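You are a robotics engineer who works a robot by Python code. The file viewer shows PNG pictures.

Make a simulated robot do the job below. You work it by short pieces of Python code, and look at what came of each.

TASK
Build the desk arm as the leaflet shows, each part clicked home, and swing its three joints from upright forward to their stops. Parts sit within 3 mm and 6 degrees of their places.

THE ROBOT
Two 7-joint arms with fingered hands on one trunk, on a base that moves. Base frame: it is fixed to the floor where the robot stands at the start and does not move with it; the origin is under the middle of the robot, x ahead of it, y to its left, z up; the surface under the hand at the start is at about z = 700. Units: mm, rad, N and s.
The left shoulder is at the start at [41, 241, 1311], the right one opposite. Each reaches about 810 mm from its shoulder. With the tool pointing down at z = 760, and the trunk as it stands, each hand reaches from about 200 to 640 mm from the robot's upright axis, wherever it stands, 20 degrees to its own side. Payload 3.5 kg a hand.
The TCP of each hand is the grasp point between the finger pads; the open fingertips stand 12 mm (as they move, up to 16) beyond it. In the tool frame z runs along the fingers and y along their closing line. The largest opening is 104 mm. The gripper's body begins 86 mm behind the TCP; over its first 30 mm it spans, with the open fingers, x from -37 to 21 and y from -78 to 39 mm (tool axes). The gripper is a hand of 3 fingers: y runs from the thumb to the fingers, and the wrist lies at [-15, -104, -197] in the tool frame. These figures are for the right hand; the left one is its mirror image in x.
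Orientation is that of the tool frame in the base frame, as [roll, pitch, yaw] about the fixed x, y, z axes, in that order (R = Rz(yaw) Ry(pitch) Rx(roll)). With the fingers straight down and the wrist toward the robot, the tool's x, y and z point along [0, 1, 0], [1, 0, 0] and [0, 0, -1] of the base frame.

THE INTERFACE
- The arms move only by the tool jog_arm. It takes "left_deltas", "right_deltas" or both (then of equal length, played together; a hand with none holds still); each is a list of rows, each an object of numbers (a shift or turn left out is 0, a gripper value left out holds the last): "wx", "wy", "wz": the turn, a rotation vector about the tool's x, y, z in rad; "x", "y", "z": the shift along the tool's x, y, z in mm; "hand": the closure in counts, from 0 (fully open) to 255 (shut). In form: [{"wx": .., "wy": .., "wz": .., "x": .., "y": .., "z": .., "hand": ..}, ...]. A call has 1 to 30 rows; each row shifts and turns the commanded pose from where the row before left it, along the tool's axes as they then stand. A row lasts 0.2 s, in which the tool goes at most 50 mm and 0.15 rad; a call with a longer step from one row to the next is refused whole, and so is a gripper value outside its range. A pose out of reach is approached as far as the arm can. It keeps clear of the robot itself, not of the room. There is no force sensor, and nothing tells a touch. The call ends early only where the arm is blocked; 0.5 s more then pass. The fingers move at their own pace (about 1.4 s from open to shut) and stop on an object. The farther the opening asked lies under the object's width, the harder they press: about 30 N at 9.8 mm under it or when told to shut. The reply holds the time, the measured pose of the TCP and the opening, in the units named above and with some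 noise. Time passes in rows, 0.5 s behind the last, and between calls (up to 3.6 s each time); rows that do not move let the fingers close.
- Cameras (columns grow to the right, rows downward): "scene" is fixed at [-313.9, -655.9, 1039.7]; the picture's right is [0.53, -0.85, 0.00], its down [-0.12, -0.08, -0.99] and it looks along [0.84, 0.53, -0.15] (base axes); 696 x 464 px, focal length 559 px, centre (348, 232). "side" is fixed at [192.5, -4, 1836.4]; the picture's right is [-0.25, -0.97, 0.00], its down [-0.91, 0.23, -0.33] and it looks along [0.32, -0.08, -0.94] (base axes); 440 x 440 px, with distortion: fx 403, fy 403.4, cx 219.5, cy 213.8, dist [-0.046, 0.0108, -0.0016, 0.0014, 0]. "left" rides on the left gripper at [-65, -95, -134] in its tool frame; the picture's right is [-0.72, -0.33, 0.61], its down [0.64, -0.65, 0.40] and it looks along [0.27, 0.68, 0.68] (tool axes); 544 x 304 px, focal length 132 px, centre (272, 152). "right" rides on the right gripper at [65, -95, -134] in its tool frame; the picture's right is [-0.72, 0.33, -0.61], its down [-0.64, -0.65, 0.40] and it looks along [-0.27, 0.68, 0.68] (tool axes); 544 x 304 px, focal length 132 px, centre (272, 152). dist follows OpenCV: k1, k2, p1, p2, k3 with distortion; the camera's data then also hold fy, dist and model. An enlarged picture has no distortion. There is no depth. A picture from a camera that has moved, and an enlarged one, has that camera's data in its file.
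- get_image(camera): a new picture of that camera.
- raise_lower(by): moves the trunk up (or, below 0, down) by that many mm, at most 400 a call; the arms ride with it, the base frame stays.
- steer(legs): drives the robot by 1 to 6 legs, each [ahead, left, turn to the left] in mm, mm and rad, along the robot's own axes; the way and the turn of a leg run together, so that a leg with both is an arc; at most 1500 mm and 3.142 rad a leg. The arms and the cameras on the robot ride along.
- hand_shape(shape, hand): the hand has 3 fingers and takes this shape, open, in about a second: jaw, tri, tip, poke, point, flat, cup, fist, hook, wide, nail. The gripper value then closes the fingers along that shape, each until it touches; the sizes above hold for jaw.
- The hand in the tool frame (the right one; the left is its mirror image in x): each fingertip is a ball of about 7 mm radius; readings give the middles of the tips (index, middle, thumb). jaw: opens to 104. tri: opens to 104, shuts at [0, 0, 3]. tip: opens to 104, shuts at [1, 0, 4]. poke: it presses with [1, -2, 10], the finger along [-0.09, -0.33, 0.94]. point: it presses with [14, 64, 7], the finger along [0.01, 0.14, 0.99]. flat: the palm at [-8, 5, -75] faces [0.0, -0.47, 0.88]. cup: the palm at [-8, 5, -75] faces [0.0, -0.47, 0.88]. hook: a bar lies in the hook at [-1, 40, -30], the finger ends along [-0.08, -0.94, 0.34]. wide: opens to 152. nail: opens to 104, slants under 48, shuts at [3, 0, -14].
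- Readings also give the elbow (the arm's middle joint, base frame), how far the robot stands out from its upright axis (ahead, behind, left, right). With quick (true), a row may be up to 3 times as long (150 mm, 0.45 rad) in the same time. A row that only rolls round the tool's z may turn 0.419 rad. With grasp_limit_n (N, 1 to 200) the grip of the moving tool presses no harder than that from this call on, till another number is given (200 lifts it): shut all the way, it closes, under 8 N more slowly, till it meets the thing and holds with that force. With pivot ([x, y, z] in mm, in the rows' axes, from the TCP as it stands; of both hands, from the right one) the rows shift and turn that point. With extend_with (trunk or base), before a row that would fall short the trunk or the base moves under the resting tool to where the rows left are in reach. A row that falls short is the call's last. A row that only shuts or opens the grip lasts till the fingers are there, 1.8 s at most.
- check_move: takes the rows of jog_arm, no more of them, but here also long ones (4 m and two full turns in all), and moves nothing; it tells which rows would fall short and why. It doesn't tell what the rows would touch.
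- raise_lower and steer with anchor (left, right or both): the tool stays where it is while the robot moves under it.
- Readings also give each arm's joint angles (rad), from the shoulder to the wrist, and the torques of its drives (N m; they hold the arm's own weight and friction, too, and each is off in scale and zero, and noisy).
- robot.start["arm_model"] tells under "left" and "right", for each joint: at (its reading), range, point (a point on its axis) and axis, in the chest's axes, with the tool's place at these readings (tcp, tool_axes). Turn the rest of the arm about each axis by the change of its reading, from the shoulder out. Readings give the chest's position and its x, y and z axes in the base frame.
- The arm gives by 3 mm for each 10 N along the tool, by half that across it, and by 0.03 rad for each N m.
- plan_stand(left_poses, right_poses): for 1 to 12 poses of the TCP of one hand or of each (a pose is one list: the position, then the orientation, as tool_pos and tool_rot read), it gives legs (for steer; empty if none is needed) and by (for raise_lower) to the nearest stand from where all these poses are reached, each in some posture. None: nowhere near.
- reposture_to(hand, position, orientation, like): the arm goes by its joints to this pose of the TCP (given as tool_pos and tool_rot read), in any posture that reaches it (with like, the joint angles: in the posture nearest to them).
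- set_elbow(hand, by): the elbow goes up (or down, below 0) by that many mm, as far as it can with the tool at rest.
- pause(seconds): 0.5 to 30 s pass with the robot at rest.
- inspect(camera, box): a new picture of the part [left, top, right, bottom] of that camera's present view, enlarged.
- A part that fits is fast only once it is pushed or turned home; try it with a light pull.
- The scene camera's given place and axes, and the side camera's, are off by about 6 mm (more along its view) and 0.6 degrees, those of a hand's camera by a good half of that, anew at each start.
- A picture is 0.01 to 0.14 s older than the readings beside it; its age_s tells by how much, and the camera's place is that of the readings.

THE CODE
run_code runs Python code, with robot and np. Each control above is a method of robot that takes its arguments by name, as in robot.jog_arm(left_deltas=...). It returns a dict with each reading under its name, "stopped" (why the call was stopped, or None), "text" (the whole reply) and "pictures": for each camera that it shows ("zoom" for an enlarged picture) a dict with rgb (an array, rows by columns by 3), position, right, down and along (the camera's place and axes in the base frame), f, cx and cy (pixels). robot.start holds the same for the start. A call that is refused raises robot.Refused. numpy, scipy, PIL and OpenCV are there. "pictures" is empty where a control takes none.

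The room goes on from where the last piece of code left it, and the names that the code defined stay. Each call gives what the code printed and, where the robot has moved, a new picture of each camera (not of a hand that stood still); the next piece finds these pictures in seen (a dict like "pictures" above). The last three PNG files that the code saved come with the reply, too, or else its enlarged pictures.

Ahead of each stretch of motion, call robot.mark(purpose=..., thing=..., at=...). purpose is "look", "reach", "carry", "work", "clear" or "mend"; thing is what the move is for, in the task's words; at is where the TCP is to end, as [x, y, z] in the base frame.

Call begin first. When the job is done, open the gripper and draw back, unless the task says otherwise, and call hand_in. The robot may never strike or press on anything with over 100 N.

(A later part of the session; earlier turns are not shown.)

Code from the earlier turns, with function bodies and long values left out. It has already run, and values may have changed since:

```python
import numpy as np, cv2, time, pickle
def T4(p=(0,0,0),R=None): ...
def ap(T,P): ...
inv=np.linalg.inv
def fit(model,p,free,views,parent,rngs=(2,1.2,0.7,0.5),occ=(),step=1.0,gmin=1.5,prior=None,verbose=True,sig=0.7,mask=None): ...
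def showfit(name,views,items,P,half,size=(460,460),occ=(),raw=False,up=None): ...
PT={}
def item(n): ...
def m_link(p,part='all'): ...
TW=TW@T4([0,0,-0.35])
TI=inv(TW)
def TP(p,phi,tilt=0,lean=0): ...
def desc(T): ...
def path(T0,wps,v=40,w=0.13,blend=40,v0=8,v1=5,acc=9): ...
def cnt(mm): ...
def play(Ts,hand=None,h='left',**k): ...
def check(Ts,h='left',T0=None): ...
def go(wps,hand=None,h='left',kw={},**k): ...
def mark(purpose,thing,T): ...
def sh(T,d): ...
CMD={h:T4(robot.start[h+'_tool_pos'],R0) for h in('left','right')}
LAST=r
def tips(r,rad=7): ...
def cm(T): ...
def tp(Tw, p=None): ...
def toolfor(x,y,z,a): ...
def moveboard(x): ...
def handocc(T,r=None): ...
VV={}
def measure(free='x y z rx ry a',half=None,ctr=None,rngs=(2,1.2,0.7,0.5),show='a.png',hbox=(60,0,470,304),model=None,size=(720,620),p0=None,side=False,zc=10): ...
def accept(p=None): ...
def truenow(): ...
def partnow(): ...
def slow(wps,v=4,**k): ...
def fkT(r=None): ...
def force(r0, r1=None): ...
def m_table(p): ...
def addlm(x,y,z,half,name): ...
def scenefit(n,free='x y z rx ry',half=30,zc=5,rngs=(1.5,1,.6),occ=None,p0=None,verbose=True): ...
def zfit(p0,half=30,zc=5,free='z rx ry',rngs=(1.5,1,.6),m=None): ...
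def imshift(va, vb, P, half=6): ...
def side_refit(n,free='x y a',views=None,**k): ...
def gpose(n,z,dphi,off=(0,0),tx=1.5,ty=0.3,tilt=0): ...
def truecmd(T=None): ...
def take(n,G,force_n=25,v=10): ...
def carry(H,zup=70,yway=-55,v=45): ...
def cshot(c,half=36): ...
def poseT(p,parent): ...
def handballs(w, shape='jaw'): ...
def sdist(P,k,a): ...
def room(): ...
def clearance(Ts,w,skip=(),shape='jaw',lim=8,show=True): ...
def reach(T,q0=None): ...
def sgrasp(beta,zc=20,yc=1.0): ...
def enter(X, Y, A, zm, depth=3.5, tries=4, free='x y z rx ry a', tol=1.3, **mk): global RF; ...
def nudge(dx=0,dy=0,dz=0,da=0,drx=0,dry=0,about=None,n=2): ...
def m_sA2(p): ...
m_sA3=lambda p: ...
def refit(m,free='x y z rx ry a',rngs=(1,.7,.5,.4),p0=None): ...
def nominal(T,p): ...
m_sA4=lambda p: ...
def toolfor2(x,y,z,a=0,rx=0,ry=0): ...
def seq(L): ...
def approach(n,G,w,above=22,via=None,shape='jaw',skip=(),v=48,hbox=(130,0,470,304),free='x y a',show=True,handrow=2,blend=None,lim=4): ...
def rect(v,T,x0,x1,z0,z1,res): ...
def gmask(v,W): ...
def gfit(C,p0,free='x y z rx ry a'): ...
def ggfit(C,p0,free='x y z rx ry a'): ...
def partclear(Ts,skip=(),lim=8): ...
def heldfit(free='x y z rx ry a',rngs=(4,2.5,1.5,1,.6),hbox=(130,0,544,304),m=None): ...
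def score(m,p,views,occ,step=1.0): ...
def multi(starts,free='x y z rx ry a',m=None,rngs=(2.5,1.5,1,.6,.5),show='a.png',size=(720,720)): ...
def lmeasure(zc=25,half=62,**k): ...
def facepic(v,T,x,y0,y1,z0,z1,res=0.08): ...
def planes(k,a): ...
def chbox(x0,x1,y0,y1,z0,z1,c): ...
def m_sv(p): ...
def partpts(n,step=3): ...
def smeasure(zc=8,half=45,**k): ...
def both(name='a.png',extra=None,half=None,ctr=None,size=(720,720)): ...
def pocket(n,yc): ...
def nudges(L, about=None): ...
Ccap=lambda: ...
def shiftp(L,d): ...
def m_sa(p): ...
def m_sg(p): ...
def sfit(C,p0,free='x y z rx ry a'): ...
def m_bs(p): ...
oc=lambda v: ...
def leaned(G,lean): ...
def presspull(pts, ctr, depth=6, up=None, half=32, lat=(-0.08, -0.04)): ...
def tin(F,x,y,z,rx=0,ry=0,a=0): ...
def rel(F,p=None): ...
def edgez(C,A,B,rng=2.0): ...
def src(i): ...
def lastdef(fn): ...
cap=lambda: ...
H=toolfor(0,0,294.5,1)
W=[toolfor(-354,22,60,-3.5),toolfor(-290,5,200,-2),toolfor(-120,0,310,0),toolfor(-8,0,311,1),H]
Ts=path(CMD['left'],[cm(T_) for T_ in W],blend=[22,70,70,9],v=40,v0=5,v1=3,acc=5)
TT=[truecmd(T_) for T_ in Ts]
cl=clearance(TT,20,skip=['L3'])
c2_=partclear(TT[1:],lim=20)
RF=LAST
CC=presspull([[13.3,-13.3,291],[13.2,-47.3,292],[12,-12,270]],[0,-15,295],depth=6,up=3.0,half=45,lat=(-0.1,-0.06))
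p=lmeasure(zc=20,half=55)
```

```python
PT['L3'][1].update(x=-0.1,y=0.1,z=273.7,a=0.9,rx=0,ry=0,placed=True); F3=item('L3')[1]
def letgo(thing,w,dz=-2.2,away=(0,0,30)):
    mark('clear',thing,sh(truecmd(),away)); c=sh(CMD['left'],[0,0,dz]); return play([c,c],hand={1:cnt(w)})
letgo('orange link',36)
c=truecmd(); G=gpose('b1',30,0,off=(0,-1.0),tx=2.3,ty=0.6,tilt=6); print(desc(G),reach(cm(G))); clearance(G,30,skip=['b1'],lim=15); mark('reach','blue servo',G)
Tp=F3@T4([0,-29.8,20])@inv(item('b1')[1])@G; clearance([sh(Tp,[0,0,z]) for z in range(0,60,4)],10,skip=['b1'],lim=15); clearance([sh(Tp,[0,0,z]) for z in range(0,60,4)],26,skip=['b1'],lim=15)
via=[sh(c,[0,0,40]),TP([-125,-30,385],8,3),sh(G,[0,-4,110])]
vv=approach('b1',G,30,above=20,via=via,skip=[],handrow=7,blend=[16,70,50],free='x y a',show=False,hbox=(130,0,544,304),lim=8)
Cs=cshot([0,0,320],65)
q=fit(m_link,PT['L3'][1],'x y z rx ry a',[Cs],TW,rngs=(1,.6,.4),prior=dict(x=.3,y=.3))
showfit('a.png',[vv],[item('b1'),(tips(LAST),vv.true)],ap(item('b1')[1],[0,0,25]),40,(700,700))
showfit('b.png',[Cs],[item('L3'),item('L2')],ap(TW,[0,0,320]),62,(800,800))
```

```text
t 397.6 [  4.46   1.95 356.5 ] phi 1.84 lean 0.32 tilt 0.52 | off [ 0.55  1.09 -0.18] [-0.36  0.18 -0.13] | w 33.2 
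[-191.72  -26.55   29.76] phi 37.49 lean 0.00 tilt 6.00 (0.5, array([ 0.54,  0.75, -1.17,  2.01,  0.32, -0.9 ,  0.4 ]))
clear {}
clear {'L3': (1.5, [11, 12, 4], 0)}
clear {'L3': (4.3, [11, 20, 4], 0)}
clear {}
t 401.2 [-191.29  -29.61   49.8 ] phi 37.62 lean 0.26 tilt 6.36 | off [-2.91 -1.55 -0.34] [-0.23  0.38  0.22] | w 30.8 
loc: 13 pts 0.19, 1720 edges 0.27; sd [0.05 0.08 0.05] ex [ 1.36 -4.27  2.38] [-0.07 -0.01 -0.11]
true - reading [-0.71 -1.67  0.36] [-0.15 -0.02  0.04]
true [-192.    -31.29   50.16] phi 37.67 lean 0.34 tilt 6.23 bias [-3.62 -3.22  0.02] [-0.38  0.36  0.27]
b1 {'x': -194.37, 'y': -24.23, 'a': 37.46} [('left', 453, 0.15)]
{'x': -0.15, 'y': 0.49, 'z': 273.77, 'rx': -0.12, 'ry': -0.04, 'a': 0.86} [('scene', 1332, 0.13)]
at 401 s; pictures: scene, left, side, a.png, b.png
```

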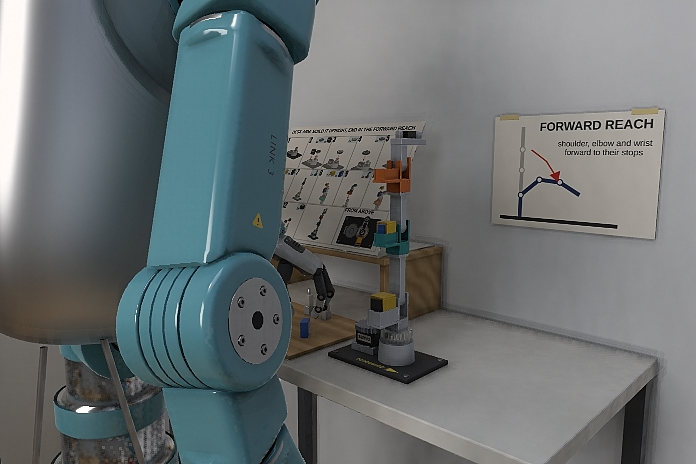

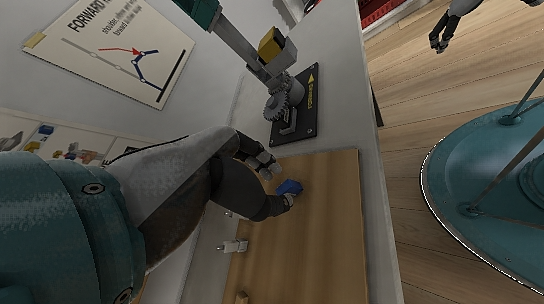

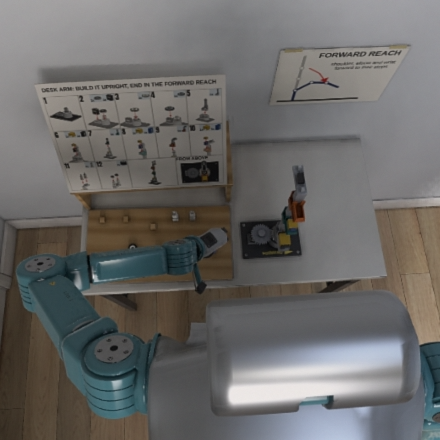

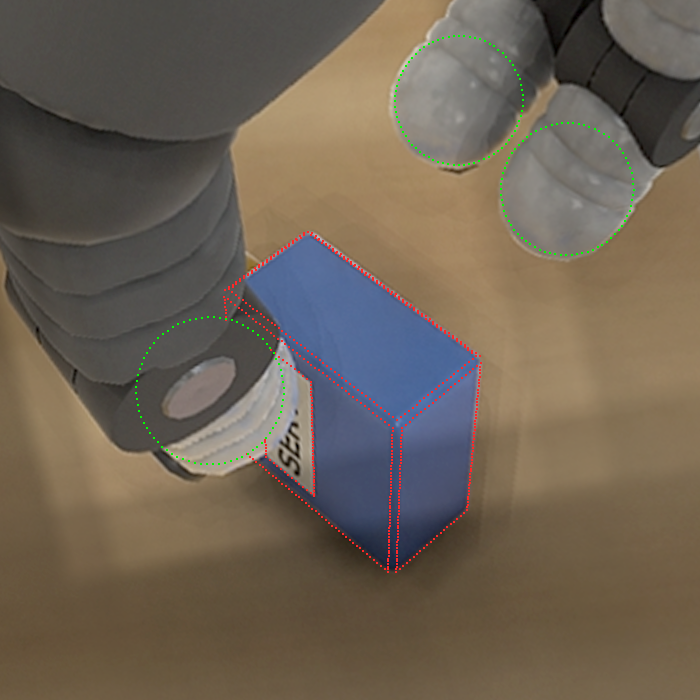

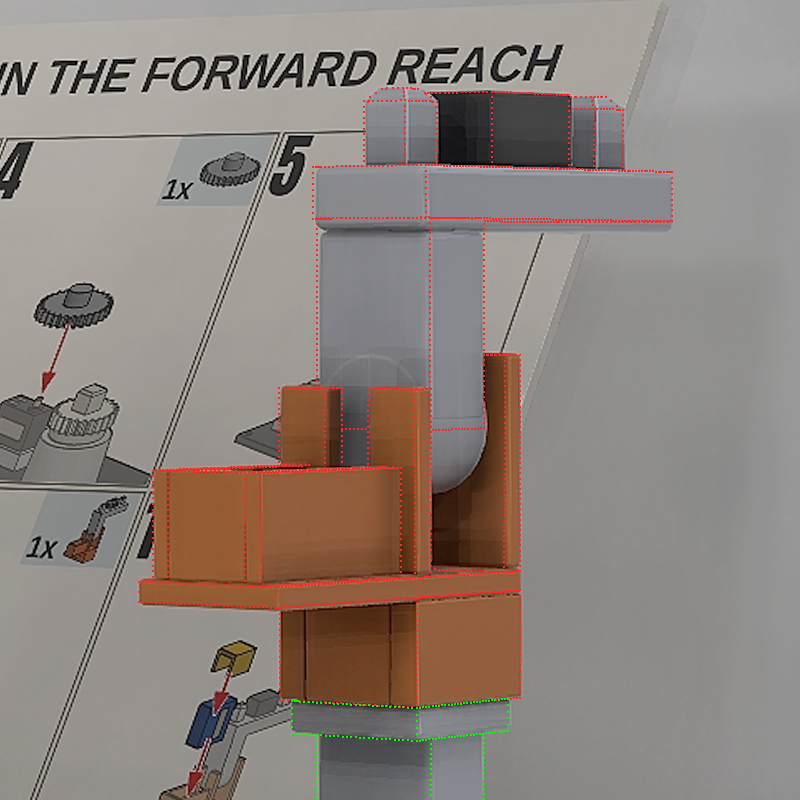

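```python
PT['L3'][1].update(tc=10,zj=43.5)
G=gpose('b1',30,0,off=(0,-0.7),tx=2.3,ty=0.8,tilt=6)
r=take('b1',G,force_n=10)
mark('carry','blue servo',tin(F3,0,-29.8,20))
go([sh(CMD['left'],[0,0,18])],v=12,v0=4,v1=7,acc=4)
v,T,p=heldfit(rngs=(2.5,1.5,1,.6,.4)); print(ap(inv(poseT(p,TW))@T,np.array(LAST['left_fingertips'])))
showfit('a.png',[v],[(m_sv(p),poseT(p,TW)),(tips(LAST),T)],ap(poseT(p,TW),[0,0,20]),36,(700,700))
```

```text
t 402.3 [-188.92  -24.38   30.8 ] phi 37.63 lean -0.20 tilt 6.25 | off [-0.63 -1.49  1.06] [-0.07  0.35  0.44] | w 30.8 
t 403.6 [-189.04  -24.3    30.8 ] phi 37.63 lean -0.20 tilt 6.25 | off [-0.75 -1.41  1.06] [-0.07  0.35  0.44] | w 8.5 
[[-6.1, 10.2, 4.1], [11.2, 10.8, 3.9], [0.2, -15.4, 2.6]]
in tool [-0.14 -0.8  29.91]
t 404.8 [-190.23  -23.92   47.5 ] phi 37.04 lean -0.32 tilt 6.30 | off [-1.94 -1.02 -0.24] [ 0.05  0.29 -0.14] | w 8.6 
loc: 13 pts 0.26, 1606 edges 0.26; sd [0.06 0.09 0.05] ex [ 1.2  -3.38  0.87] [-0.03  0.1   0.06]
true - reading [ 0.12 -1.    0.69] [-0.18 -0.03  0.05]
{'x': -194.71, 'y': -21.57, 'z': 15.98, 'rx': -0.6, 'ry': 3.0, 'a': 36.35} [('left', 158, 0.08)]
 expected x -192.49 y -22.89 z 18.44 rx 0.25 ry -0.10 a 37.09
[[  9.96 -11.32  28.5 ]
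 [ 11.08   6.19  29.44]
 [-13.17  -4.41  28.61]]
at 405 s; pictures: scene, left, side, a.png
```

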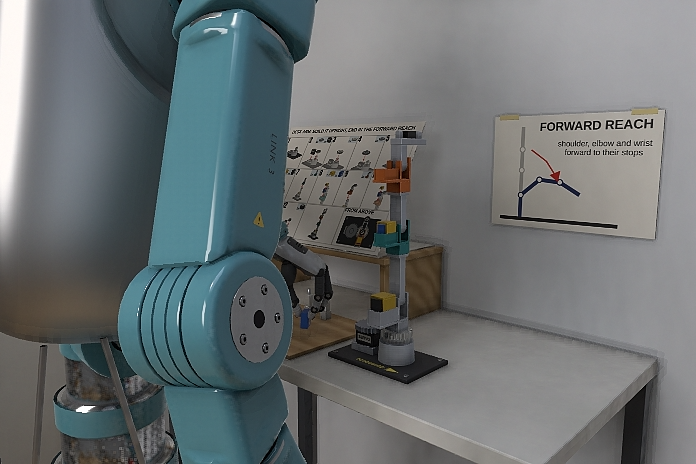

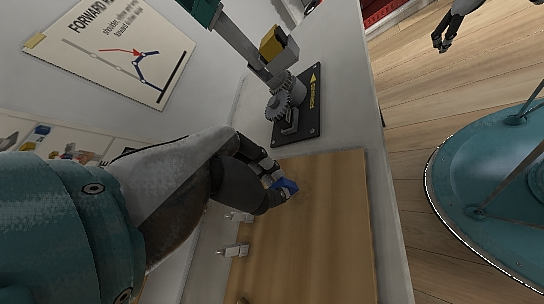

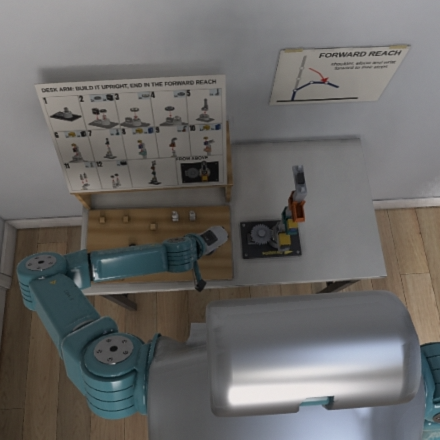

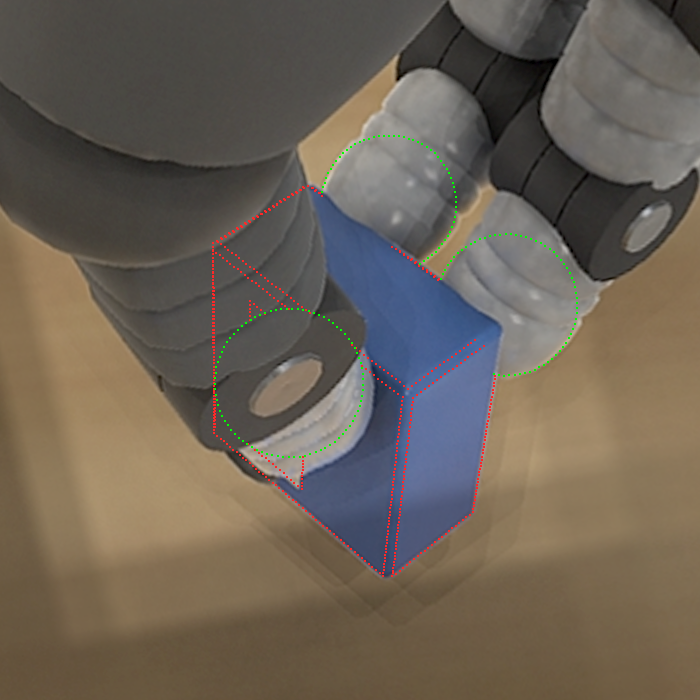

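```python
accept(); H=tin(F3,0,-32.5,44); q=VV['p']
W=[toolfor(q['x']+15,q['y']-8,200,q['a']-10),tin(F3,-60,-56,62,0,0,4),tin(F3,-4,-38,58),H]
Ts=path(CMD['left'],[cm(T_) for T_ in W],blend=[70,40,9],v=42,v0=7,v1=3,acc=6); print(len(Ts))
TT=[truecmd(T_) for T_ in Ts]; cl=clearance(TT,10,skip=['b1'],lim=12); c2_=partclear(TT[1:],lim=12)
assert all(x[0]>2.5 for x in list(cl.values())+list(c2_.values())) and check(Ts)
play(Ts)
p=smeasure(zc=5,half=38); rel(F3); c,a=pocket('L3',-29.3); both(extra=['L3']); print(ap(inv(poseT(p,TW))@VV['T'],np.array(LAST['left_fingertips'])))
```

```text
moved in hand [-0.98  2.38 -2.47] [ 1.17  3.   -0.75]
true [-190.11  -24.92   48.19] phi 37.09 lean -0.24 tilt 6.14 bias [-1.82 -2.02  0.45] [-0.13  0.26 -0.1 ]
18
clear {'L3': (11.0, [11, 15, 0], 17)}
part clear {'L3': (5.4, 16)}
t 408.9 [  0.76 -33.35 348.4 ] phi 1.99 lean -3.00 tilt 4.88 | off [-1.7   1.71 -1.23] [-0.06  0.25  0.21] | w 7.4 
loc: 13 pts 0.20, 2215 edges 0.27; sd [0.09 0.06 0.12] ex [ 2.29 -5.25  2.67] [ 0.1  -0.03  0.01]
true - reading [-0.36 -1.77  0.35] [-0.03  0.03 -0.05]
{'x': -0.63, 'y': -31.56, 'z': 317.83, 'rx': 0.34, 'ry': -0.48, 'a': 3.64} [('left', 130, 0.12), ('scene', 232, 0.09)]
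x -0.63 y -31.56 z 317.83 rx 0.34 ry -0.48 a 3.64 | expected x 0.14 y -30.42 z 316.38 rx 0.03 ry 0.02 a 1.16 | score 0.65
  rel x -1.03 y -31.65 z 44.13 rx 0.33 ry -0.48 a 2.74
pocket [  0.36 -28.98 310.26] a 0.79
[[ 10.79 -10.83  25.78]
 [ 11.4    6.34  27.95]
 [-13.41  -4.    27.41]]
at 409 s; pictures: scene, left, side, a.png
```

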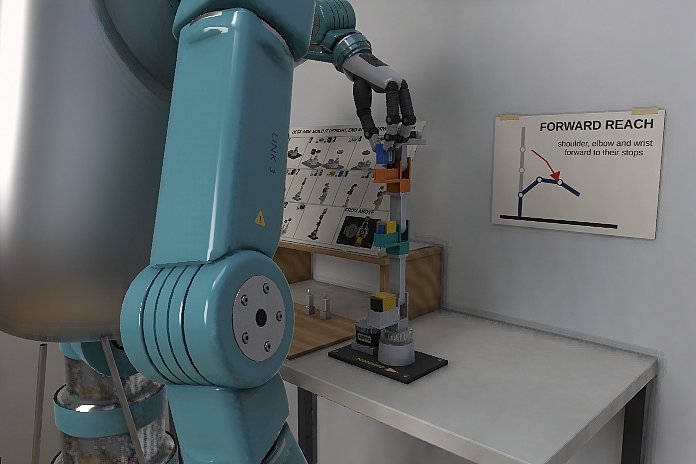

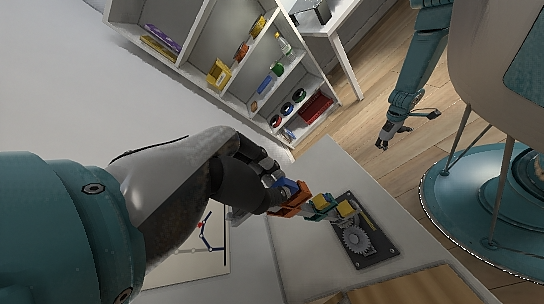

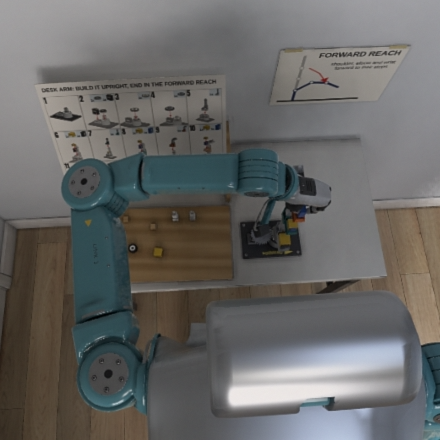

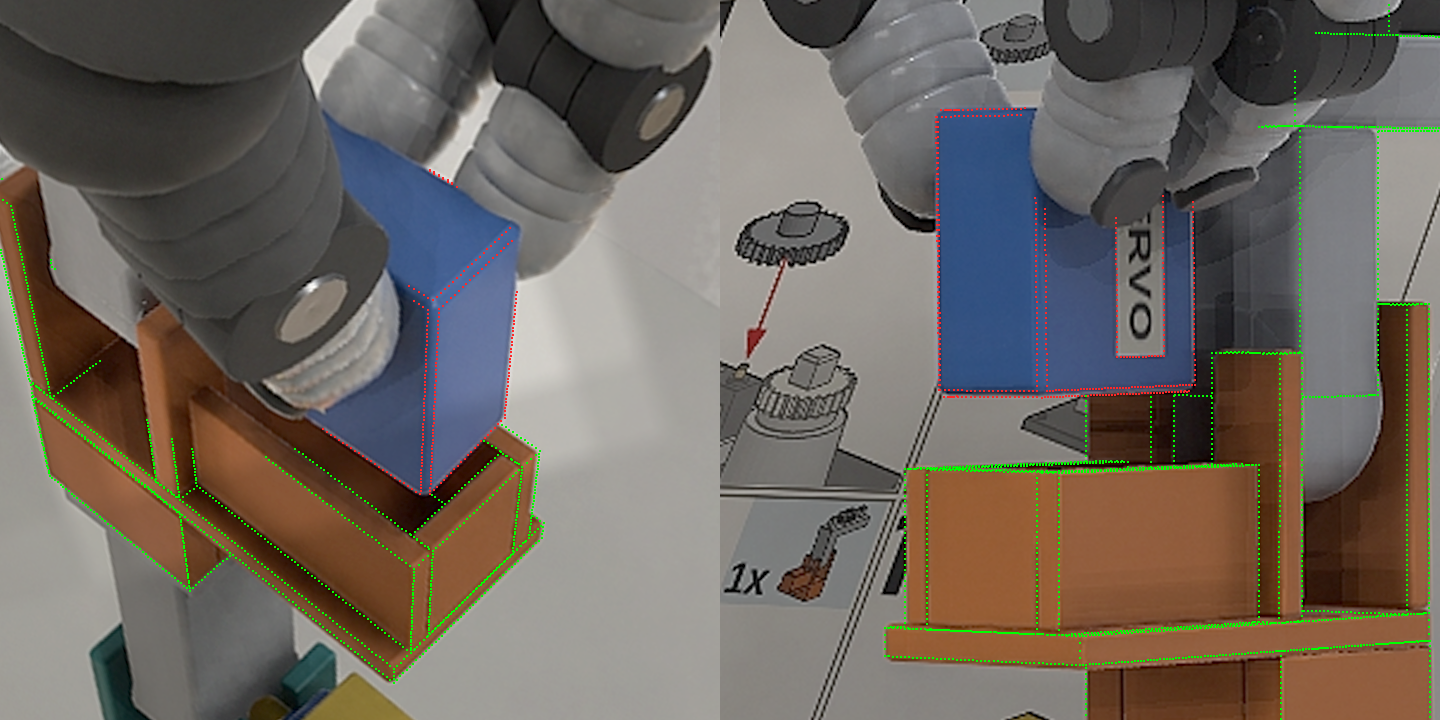

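```python
accept(); RF=LAST
slow([tin(F3,1.0,-29.2,41,0,-4),tin(F3,1.1,-29.1,38.4,0,-5)],v=3,blend=1); print('F',force(RF))
p=smeasure(zc=5,half=38); q=rel(F3); both(extra=['L3'])
```

```text
moved in hand [-0.79 -1.13  1.46] [ 0.28 -0.51  2.48]
true [  0.4  -35.13 348.75] phi 1.94 lean -2.97 tilt 4.84 bias [-2.06 -0.06 -0.87] [-0.1   0.28  0.16]
t 409.9 [  1.18 -32.87 342.5 ] phi -0.81 lean -7.57 tilt 4.44 | off [-0.76 -0.47 -1.38] [-0.32  0.19  0.13] | w 7.1 
F [ 1.52  0.29 -0.41]
loc: 14 pts 0.16, 2170 edges 0.29; sd [0.08 0.06 0.1 ] ex [ 1.49 -3.19  4.63] [ 0.02 -0.06 -0.04]
true - reading [-1.49 -0.65  0.6 ] [ 0.03 -0.09 -0.01]
{'x': 1.3, 'y': -31.0, 'z': 311.93, 'rx': -1.99, 'ry': -4.96, 'a': 0.4} [('left', 132, 0.13), ('scene', 288, 0.08)]
x 1.30 y -31.00 z 311.93 rx -1.99 ry -4.96 a 0.40 | expected x 1.36 y -30.14 z 312.19 rx -0.11 ry -5.17 a 0.87 | score 0.74
  rel x 0.91 y -31.12 z 38.23 rx -2.07 ry -4.92 a -0.50
at 410 s; pictures: scene, left, side, a.png
```

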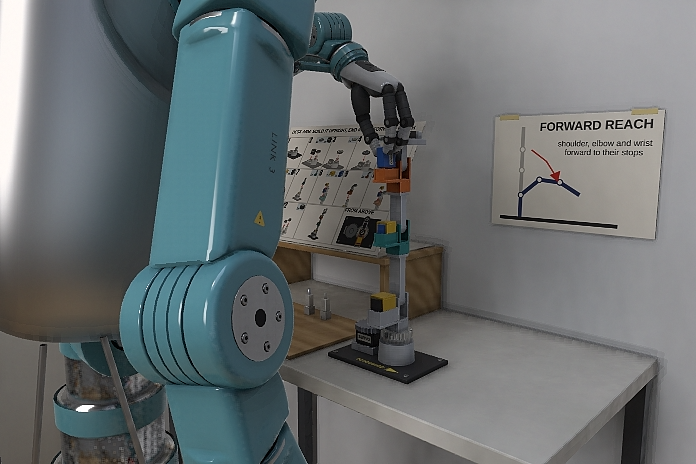

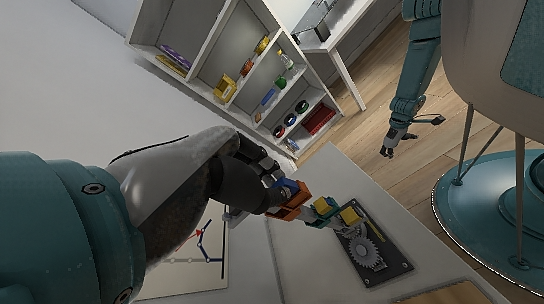

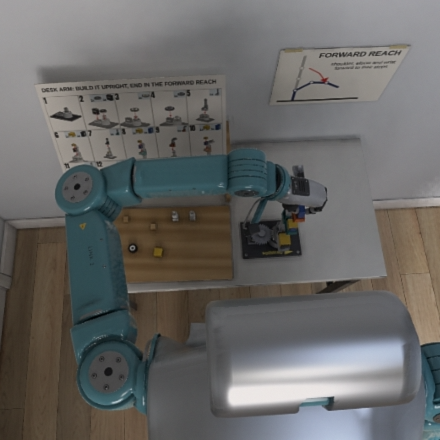

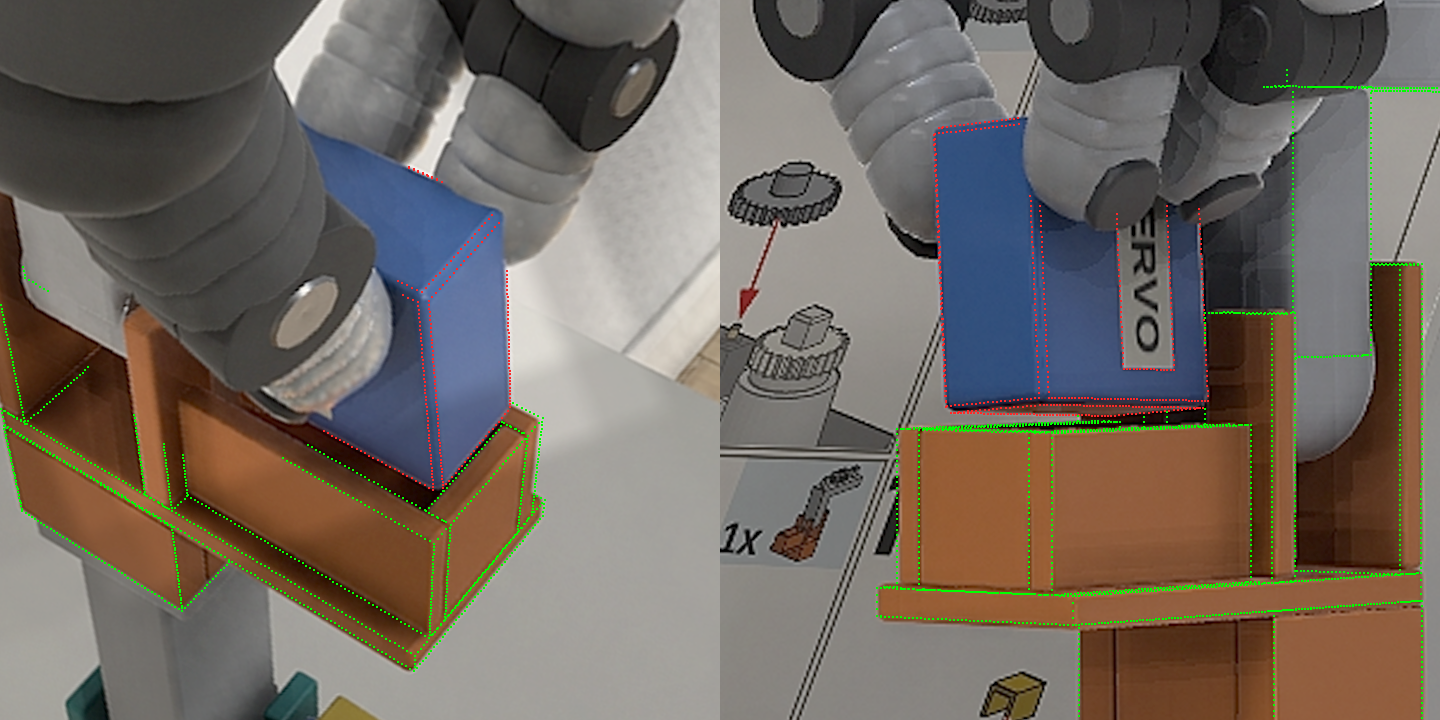

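```python
accept(); RF=LAST
seq([tin(F3,1.0,-29.0,38.0,0,-5.2),tin(F3,1.0,-28.9,37.2,0,-5.4),tin(F3,0.9,-28.9,36.2,0,-5.5)]); print('F',force(RF))
p=smeasure(zc=5,half=38); q=rel(F3); both(extra=['L3'])
```

```text
moved in hand [-0.1  -0.86 -0.26] [-1.87  0.24 -0.39]
true [ -0.31 -33.52 343.1 ] phi -0.82 lean -7.66 tilt 4.48 bias [-2.25 -1.12 -0.78] [-0.28  0.1   0.12]
t 410.8 [  0.41 -30.98 340.6 ] phi -0.71 lean -7.99 tilt 6.76 | off [-1.23  0.32 -1.13] [-0.06  0.27 -0.05] | w 7.2 
F [-1.34  1.41 -0.08]
loc: 14 pts 0.28, 2128 edges 0.29; sd [0.08 0.06 0.14] ex [ 1.56 -4.47  3.36] [-0.   -0.05  0.12]
true - reading [-0.63 -1.58  1.18] [0.   0.05 0.04]
{'x': 1.58, 'y': -28.88, 'z': 310.65, 'rx': 0.88, 'ry': -4.79, 'a': 0.61} [('left', 123, 0.15), ('scene', 286, 0.09)]
x 1.58 y -28.88 z 310.65 rx 0.88 ry -4.79 a 0.61 | expected x 1.53 y -28.80 z 310.74 rx 0.30 ry -5.28 a 0.76 | score 0.67
  rel x 1.22 y -29.00 z 36.95 rx 0.81 ry -4.80 a -0.29
at 411 s; pictures: scene, side, a.png
```

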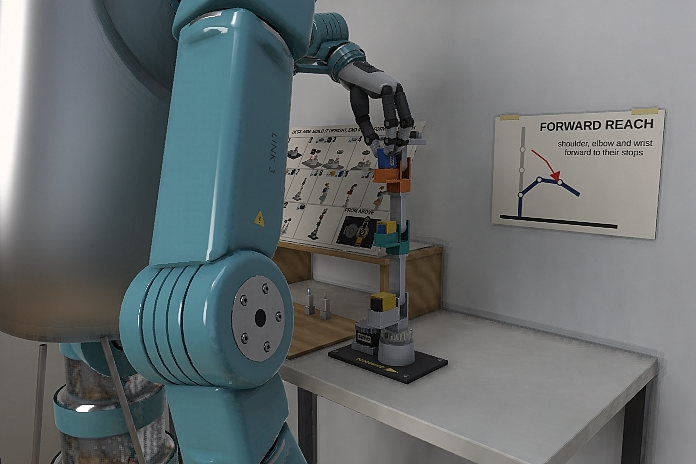

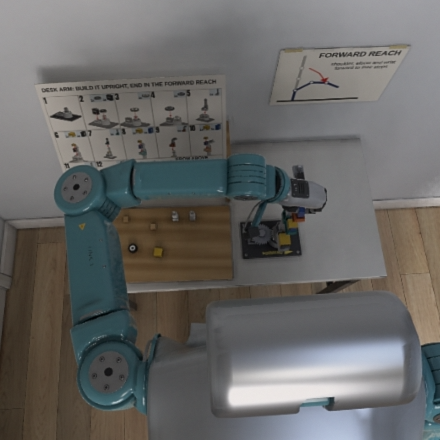

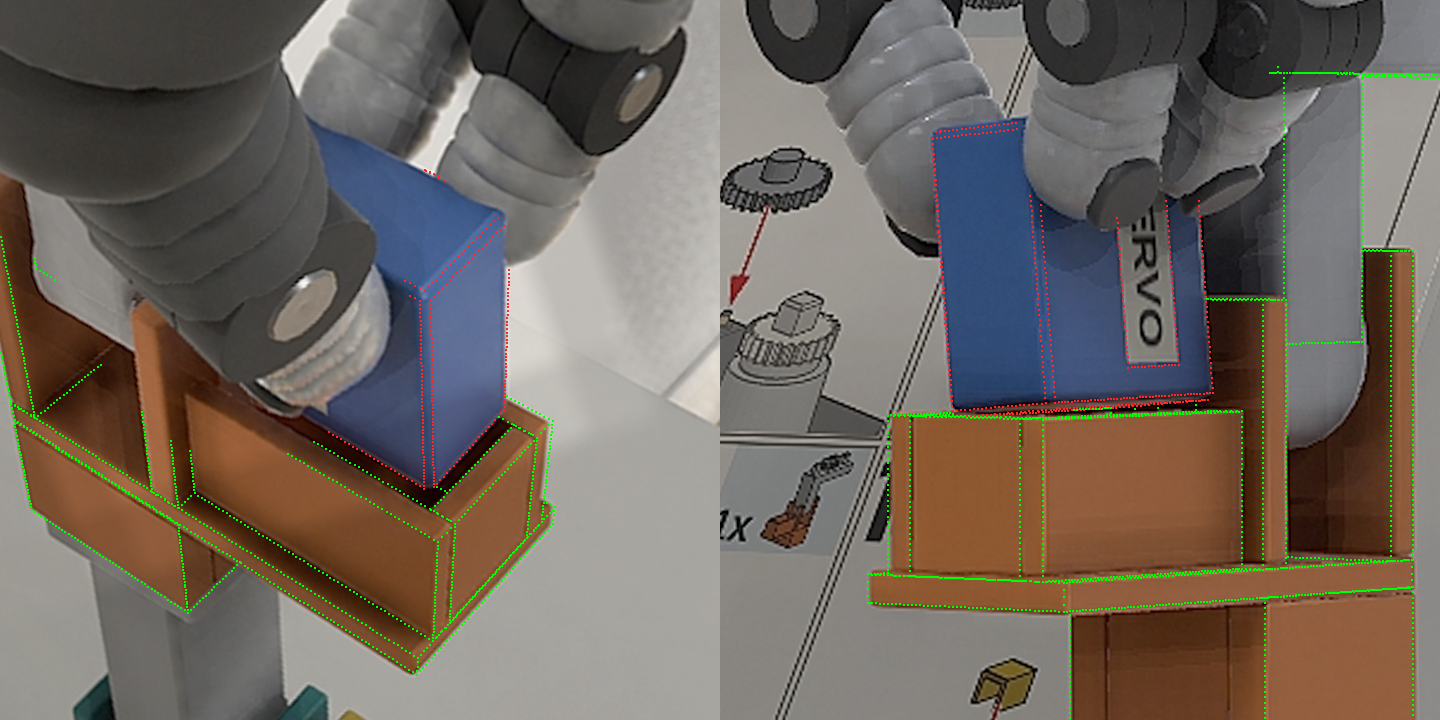

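```python
accept(); RF=LAST
seq([tin(F3,0.7,-29.1,36.0,0,-5.2),tin(F3,-0.2,-29.2,35.5,0,-4.8),tin(F3,-0.4,-29.3,34.4,0,-4),tin(F3,-0.4,-29.5,33,0,-2.5),tin(F3,-0.3,-29.8,31,0,-1),tin(F3,-0.2,-29.9,28.5),tin(F3,-0.2,-29.9,26)]); print('F',force(RF))
p=smeasure(zc=15,half=38); q=rel(F3); both(extra=['L3'])
```

```text
moved in hand [ 0.03 -0.08 -0.09] [ 0.59  0.48 -0.17]
true [ -0.22 -32.56 341.78] phi -0.67 lean -7.94 tilt 6.76 bias [-1.86 -1.26  0.05] [-0.05  0.32 -0.01]
t 412.6 [  1.4  -31.91 329.7 ] phi -0.16 lean -3.39 tilt 5.68 | off [-1.45 -0.18 -1.18] [-0.2   0.1   0.11] | w 8.1 
F [-1.9  -2.06  0.47]
loc: 12 pts 0.31, 2143 edges 0.27; sd [0.08 0.07 0.17] ex [ 0.86 -4.03  2.89] [0.03 0.   0.13]
true - reading [-0.74 -1.32  1.53] [-0.01  0.04  0.01]
{'x': 0.18, 'y': -30.13, 'z': 300.12, 'rx': -1.35, 'ry': -1.28, 'a': 1.09} [('left', 84, 0.14), ('scene', 108, 0.07)]
x 0.18 y -30.13 z 300.12 rx -1.35 ry -1.28 a 1.09 | expected x -0.07 y -30.12 z 299.99 rx -0.16 ry -0.19 a 1.04 | score 0.63
  rel x -0.20 y -30.23 z 26.42 rx -1.37 ry -1.26 a 0.19
at 413 s; pictures: scene, left, side, a.png
```

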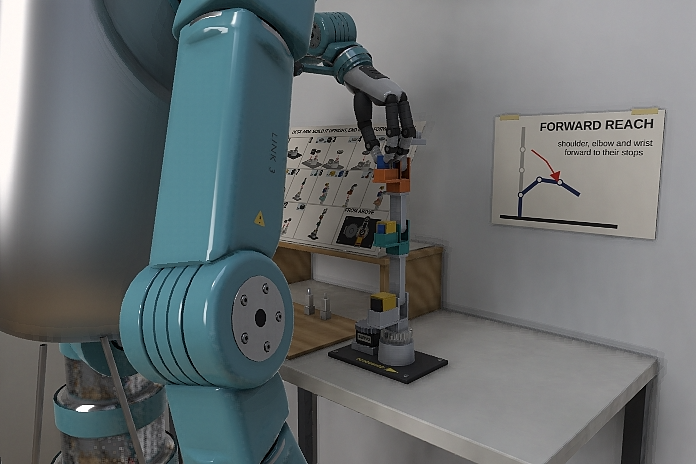

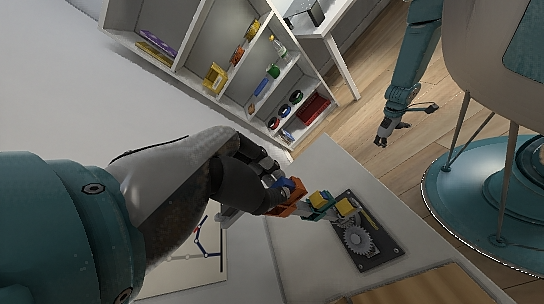

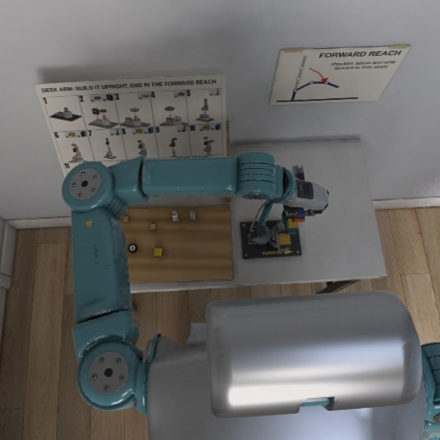

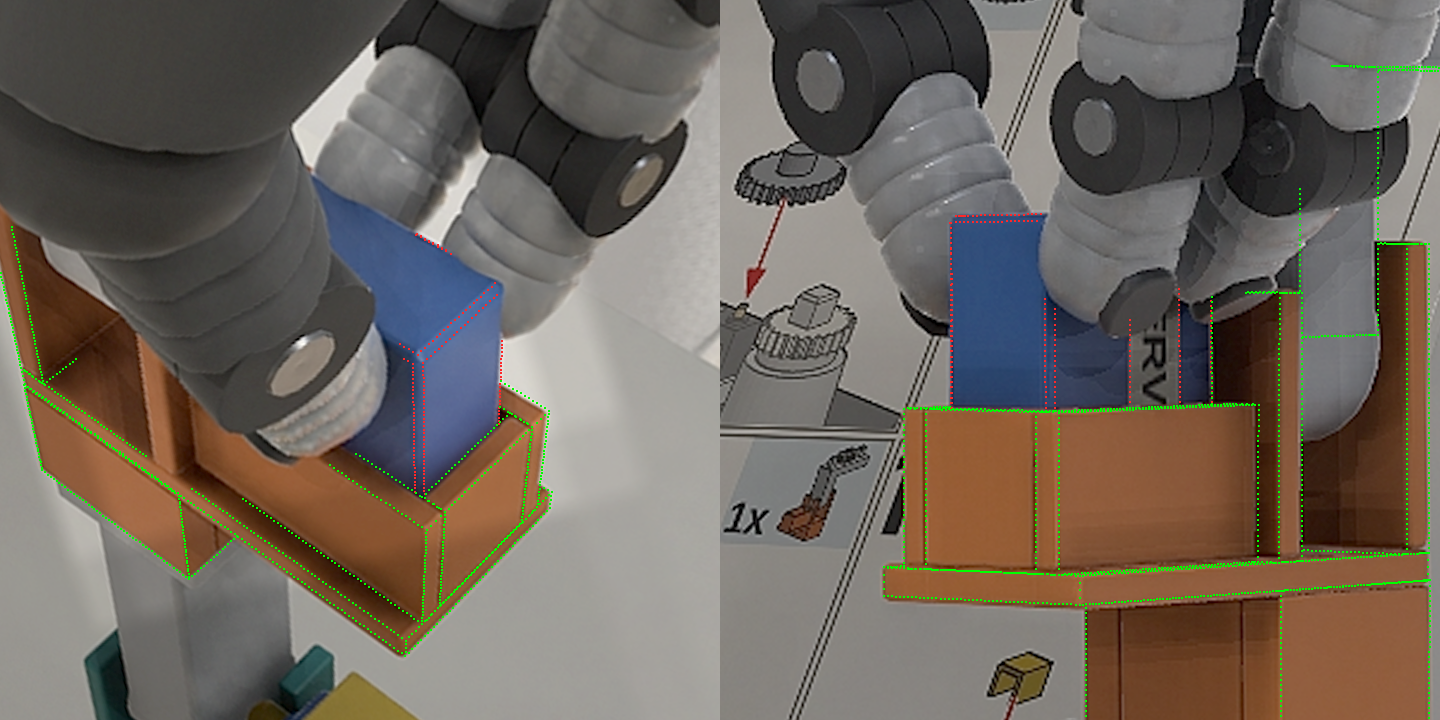

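```python
accept(); RF=LAST; mark('work','blue servo',tin(F3,0,-29.8,20))
slow([tin(F3,0,-29.8,24),tin(F3,0,-29.8,19.6)],v=2.5,blend=1); print('F',force(RF))
p=smeasure(zc=20,half=38); q=rel(F3); both(extra=['L3'])
```

```text
moved in hand [ 0.25 -0.02  0.13] [-1.21 -1.06  0.05]
true [  0.66 -33.23 331.23] phi -0.14 lean -3.36 tilt 5.67 bias [-2.19 -1.5   0.35] [-0.21  0.13  0.13]
t 413.6 [  2.43 -32.53 322.8 ] phi -0.16 lean -2.31 tilt 6.94 | off [-1.29 -0.49 -1.16] [-0.3  -0.1   0.36] | w 8.2 
F [ 1.82  0.68 -2.34]
loc: 12 pts 0.22, 2132 edges 0.28; sd [0.08 0.06 0.12] ex [ 1.18 -4.19  2.89] [0.07 0.04 0.1 ]
true - reading [-0.75 -1.06  1.78] [0.04 0.04 0.02]
{'x': 0.35, 'y': -29.96, 'z': 293.97, 'rx': -0.81, 'ry': -0.11, 'a': 0.8} [('left', 46, 0.12), ('scene', 57, 0.09)]
x 0.35 y -29.96 z 293.97 rx -0.81 ry -0.11 a 0.80 | expected x 0.61 y -29.79 z 293.57 rx -0.05 ry -0.19 a 1.15 | score 0.60
  rel x -0.02 y -30.06 z 20.27 rx -0.81 ry -0.10 a -0.10
at 414 s; pictures: scene, left, side, a.png
```

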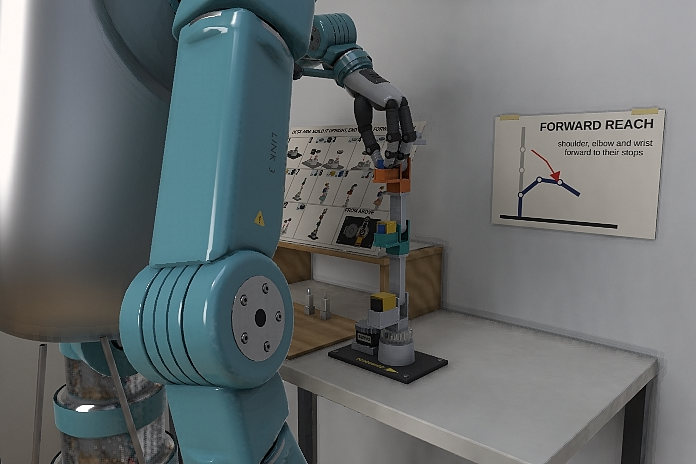

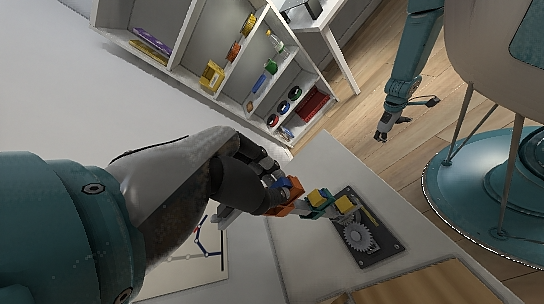

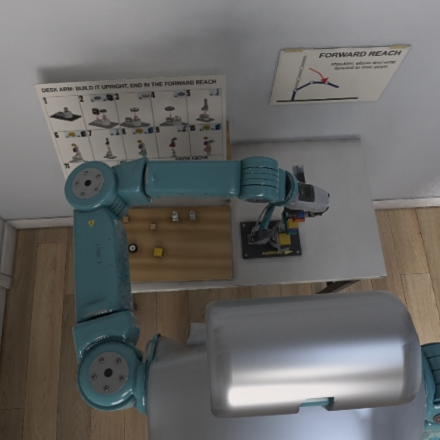

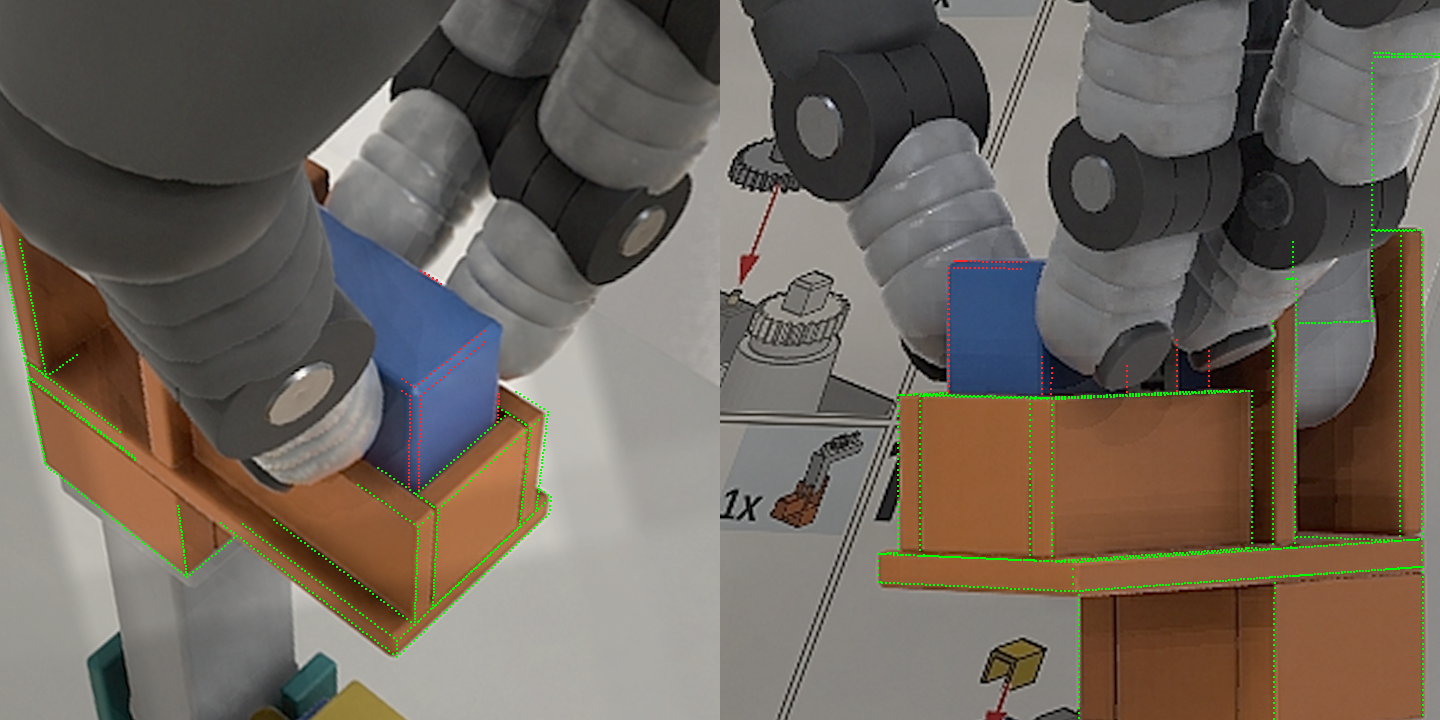

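```python
ptsb=[ap(TI@F3,[-7,-43.8,49.5]),ap(TI@F3,[-7,-43.8,42]),ap(TI@F3,[10.4,-47.3,35])]
CC=presspull(ptsb,[0,-30,315],depth=5.0,up=3.4,half=30,lat=(-0.14,-0.04)); print(force(RF))
p=smeasure(zc=20,half=38); q=rel(F3); showfit('a.png',list(CC),[],ap(TW,[0,-32,316]),22,(500,560))
for C_ in CC: print('top',edgez(C_,ap(F3,[-6,-43.8,50.3]),ap(F3,[-1,-43.8,50.3]),1.4),'pocket top',edgez(C_,ap(F3,[-6,-47.3,36.4]),ap(F3,[2,-47.3,36.4]),0.8))
```

```text
t 414.3 [  3.07 -33.73 321.9 ] phi -0.13 lean -2.48 tilt 7.11 | off [ 0.04 -1.5   2.94] [-0.13 -0.27  0.4 ] | w 8.4 
  press F [ 0.97  0.56 -7.1 ] [(array([-0.26, -0.81]), 0.95), (array([-0.33, -0.92]), 0.96), (array([-0.84, -0.15]), 0.94)]
t 415.3 [  1.36 -32.22 325.5 ] phi -0.15 lean -2.25 tilt 6.82 | off [-2.37 -0.19 -1.86] [-0.41 -0.04  0.37] | w 8.2 
  pull F [-1.54  0.63  6.3 ] [(array([0.29, 1.26]), 0.88), (array([0.46, 1.2 ]), 0.94), (array([0.71, 0.38]), 0.92)]
[0.28 1.31 3.96]
loc: 12 pts 0.32, 2134 edges 0.28; sd [0.08 0.06 0.15] ex [ 0.99 -4.92  4.23] [-0.1  -0.07  0.22]
true - reading [ 0.4  -1.02 -0.66] [0.1  0.13 0.01]
{'x': 1.21, 'y': -30.68, 'z': 293.82, 'rx': -3.72, 'ry': -2.68, 'a': 0.1} [('left', 52, 0.08), ('scene', 70, 0.11)]
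x 1.21 y -30.68 z 293.82 rx -3.72 ry -2.68 a 0.10 | expected x 0.60 y -29.46 z 293.82 rx -0.10 ry -0.04 a 1.15 | score 0.61
  rel x 0.82 y -30.79 z 20.12 rx -3.77 ry -2.62 a -0.80
top [0.   0.15] pocket top [0.01 0.21]
top [-0.   -0.15] pocket top [0.   0.11]
top [0.   0.03] pocket top [0.01 0.47]
at 415 s; pictures: scene, side, a.png
```

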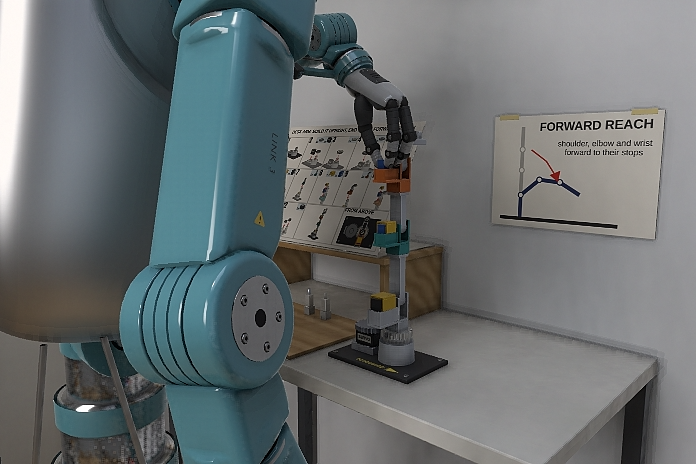

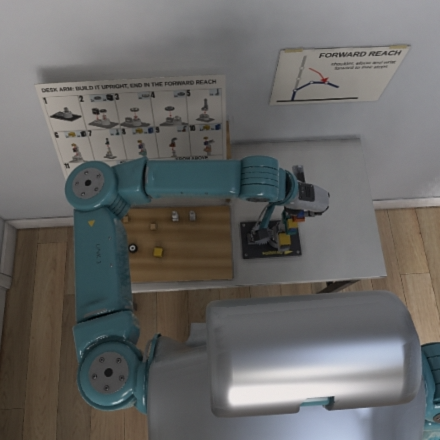

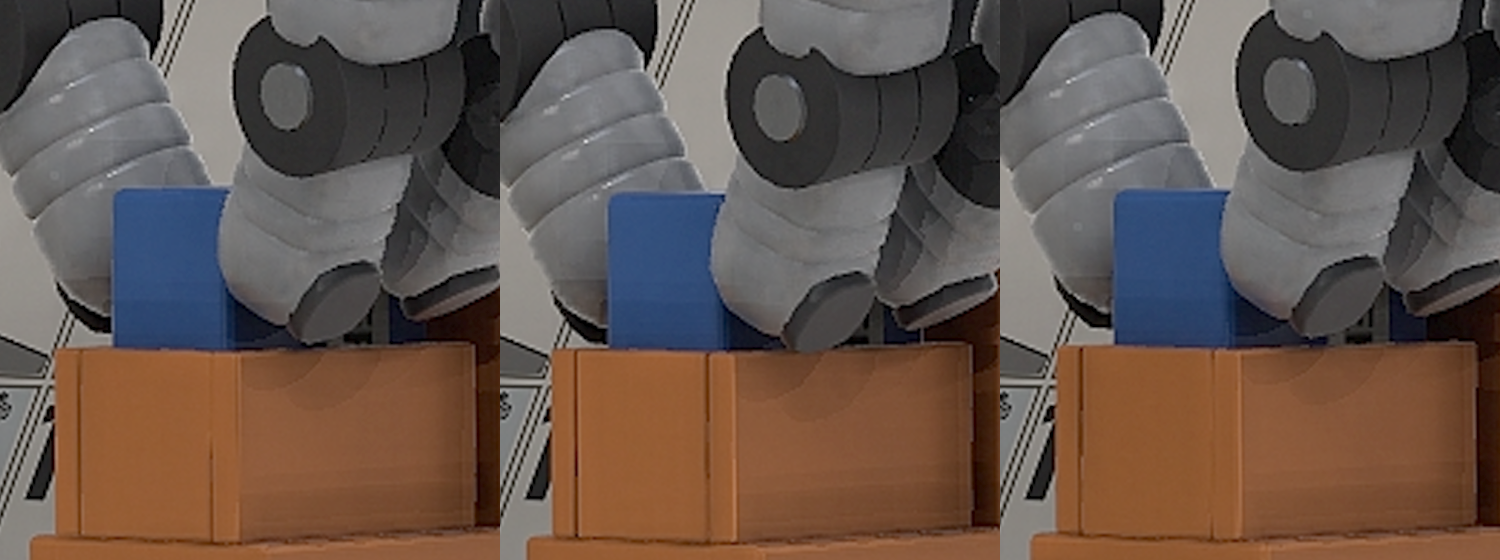

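```python
q=tp(F3@T4([0,-29.9,20.1]),PT['b1'][1]); PT['b1'][1].update(x=q['x'],y=q['y'],z=q['z'],a=0.9,rx=0,ry=0,placed=True)
letgo('blue servo',27,dz=-2.6,away=(0,-10,30)); C=cshot([0,-30,315],30)
print('top',edgez(C,ap(F3,[-6,-43.8,50.3]),ap(F3,[-1,-43.8,50.3]),1.8),'pocket top',edgez(C,ap(F3,[-6,-47.3,36.4]),ap(F3,[2,-47.3,36.4]),0.8))
c=truecmd(); G=gpose('c1',15.6,-2,off=(0,-0.3),tx=2.3,ty=0.6,tilt=5); print(desc(G)); mark('reach','small clip',G)
via=[sh(c,[0,-12,34]),TP([-120,-62,356],14,4),sh(G,[20,-10,120])]
pre=G@T4([0,0,-20]); Ts=path(CMD['left'],[cm(T_) for T_ in via+[pre]],v=48,blend=[18,80,50],v0=7,v1=4); print(len(Ts))
clearance([truecmd(T_) for T_ in Ts],27,lim=12); print(check(Ts+[cm(G)]))
```

```text
t 416.7 [  2.05 -31.58 322.6 ] phi -0.15 lean -2.25 tilt 6.82 | off [-1.67  0.45 -2.16] [-0.41 -0.04  0.37] | w 25.3 
top [-0.   -0.08] pocket top [0.01 0.27]
[-342.12  -24.63   15.4 ] phi 81.02 lean 0.00 tilt 5.00
20
clear {'b1': (8.0, [0, -22, 3], 0), 'c1': (10.8, [-6, 20, 4], 19)}
left hand would fall short: row 9, 10, 11 (row 9: joint 4 at its end (1 is at the shoulder); short by 34.0 mm and 0.122 rad; another posture of the arm reaches the last pose; with extend_with the robot looks for a place from which the rows are in reach)
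left fingertips at the last pose, as now bent (base frame): [[515.0, 79.0, 718.0], [521.0, 95.0, 720.0], [477.0, 99.0, 720.0]]
False
at 417 s; pictures: scene, left, side, 6085_zoom.png
```

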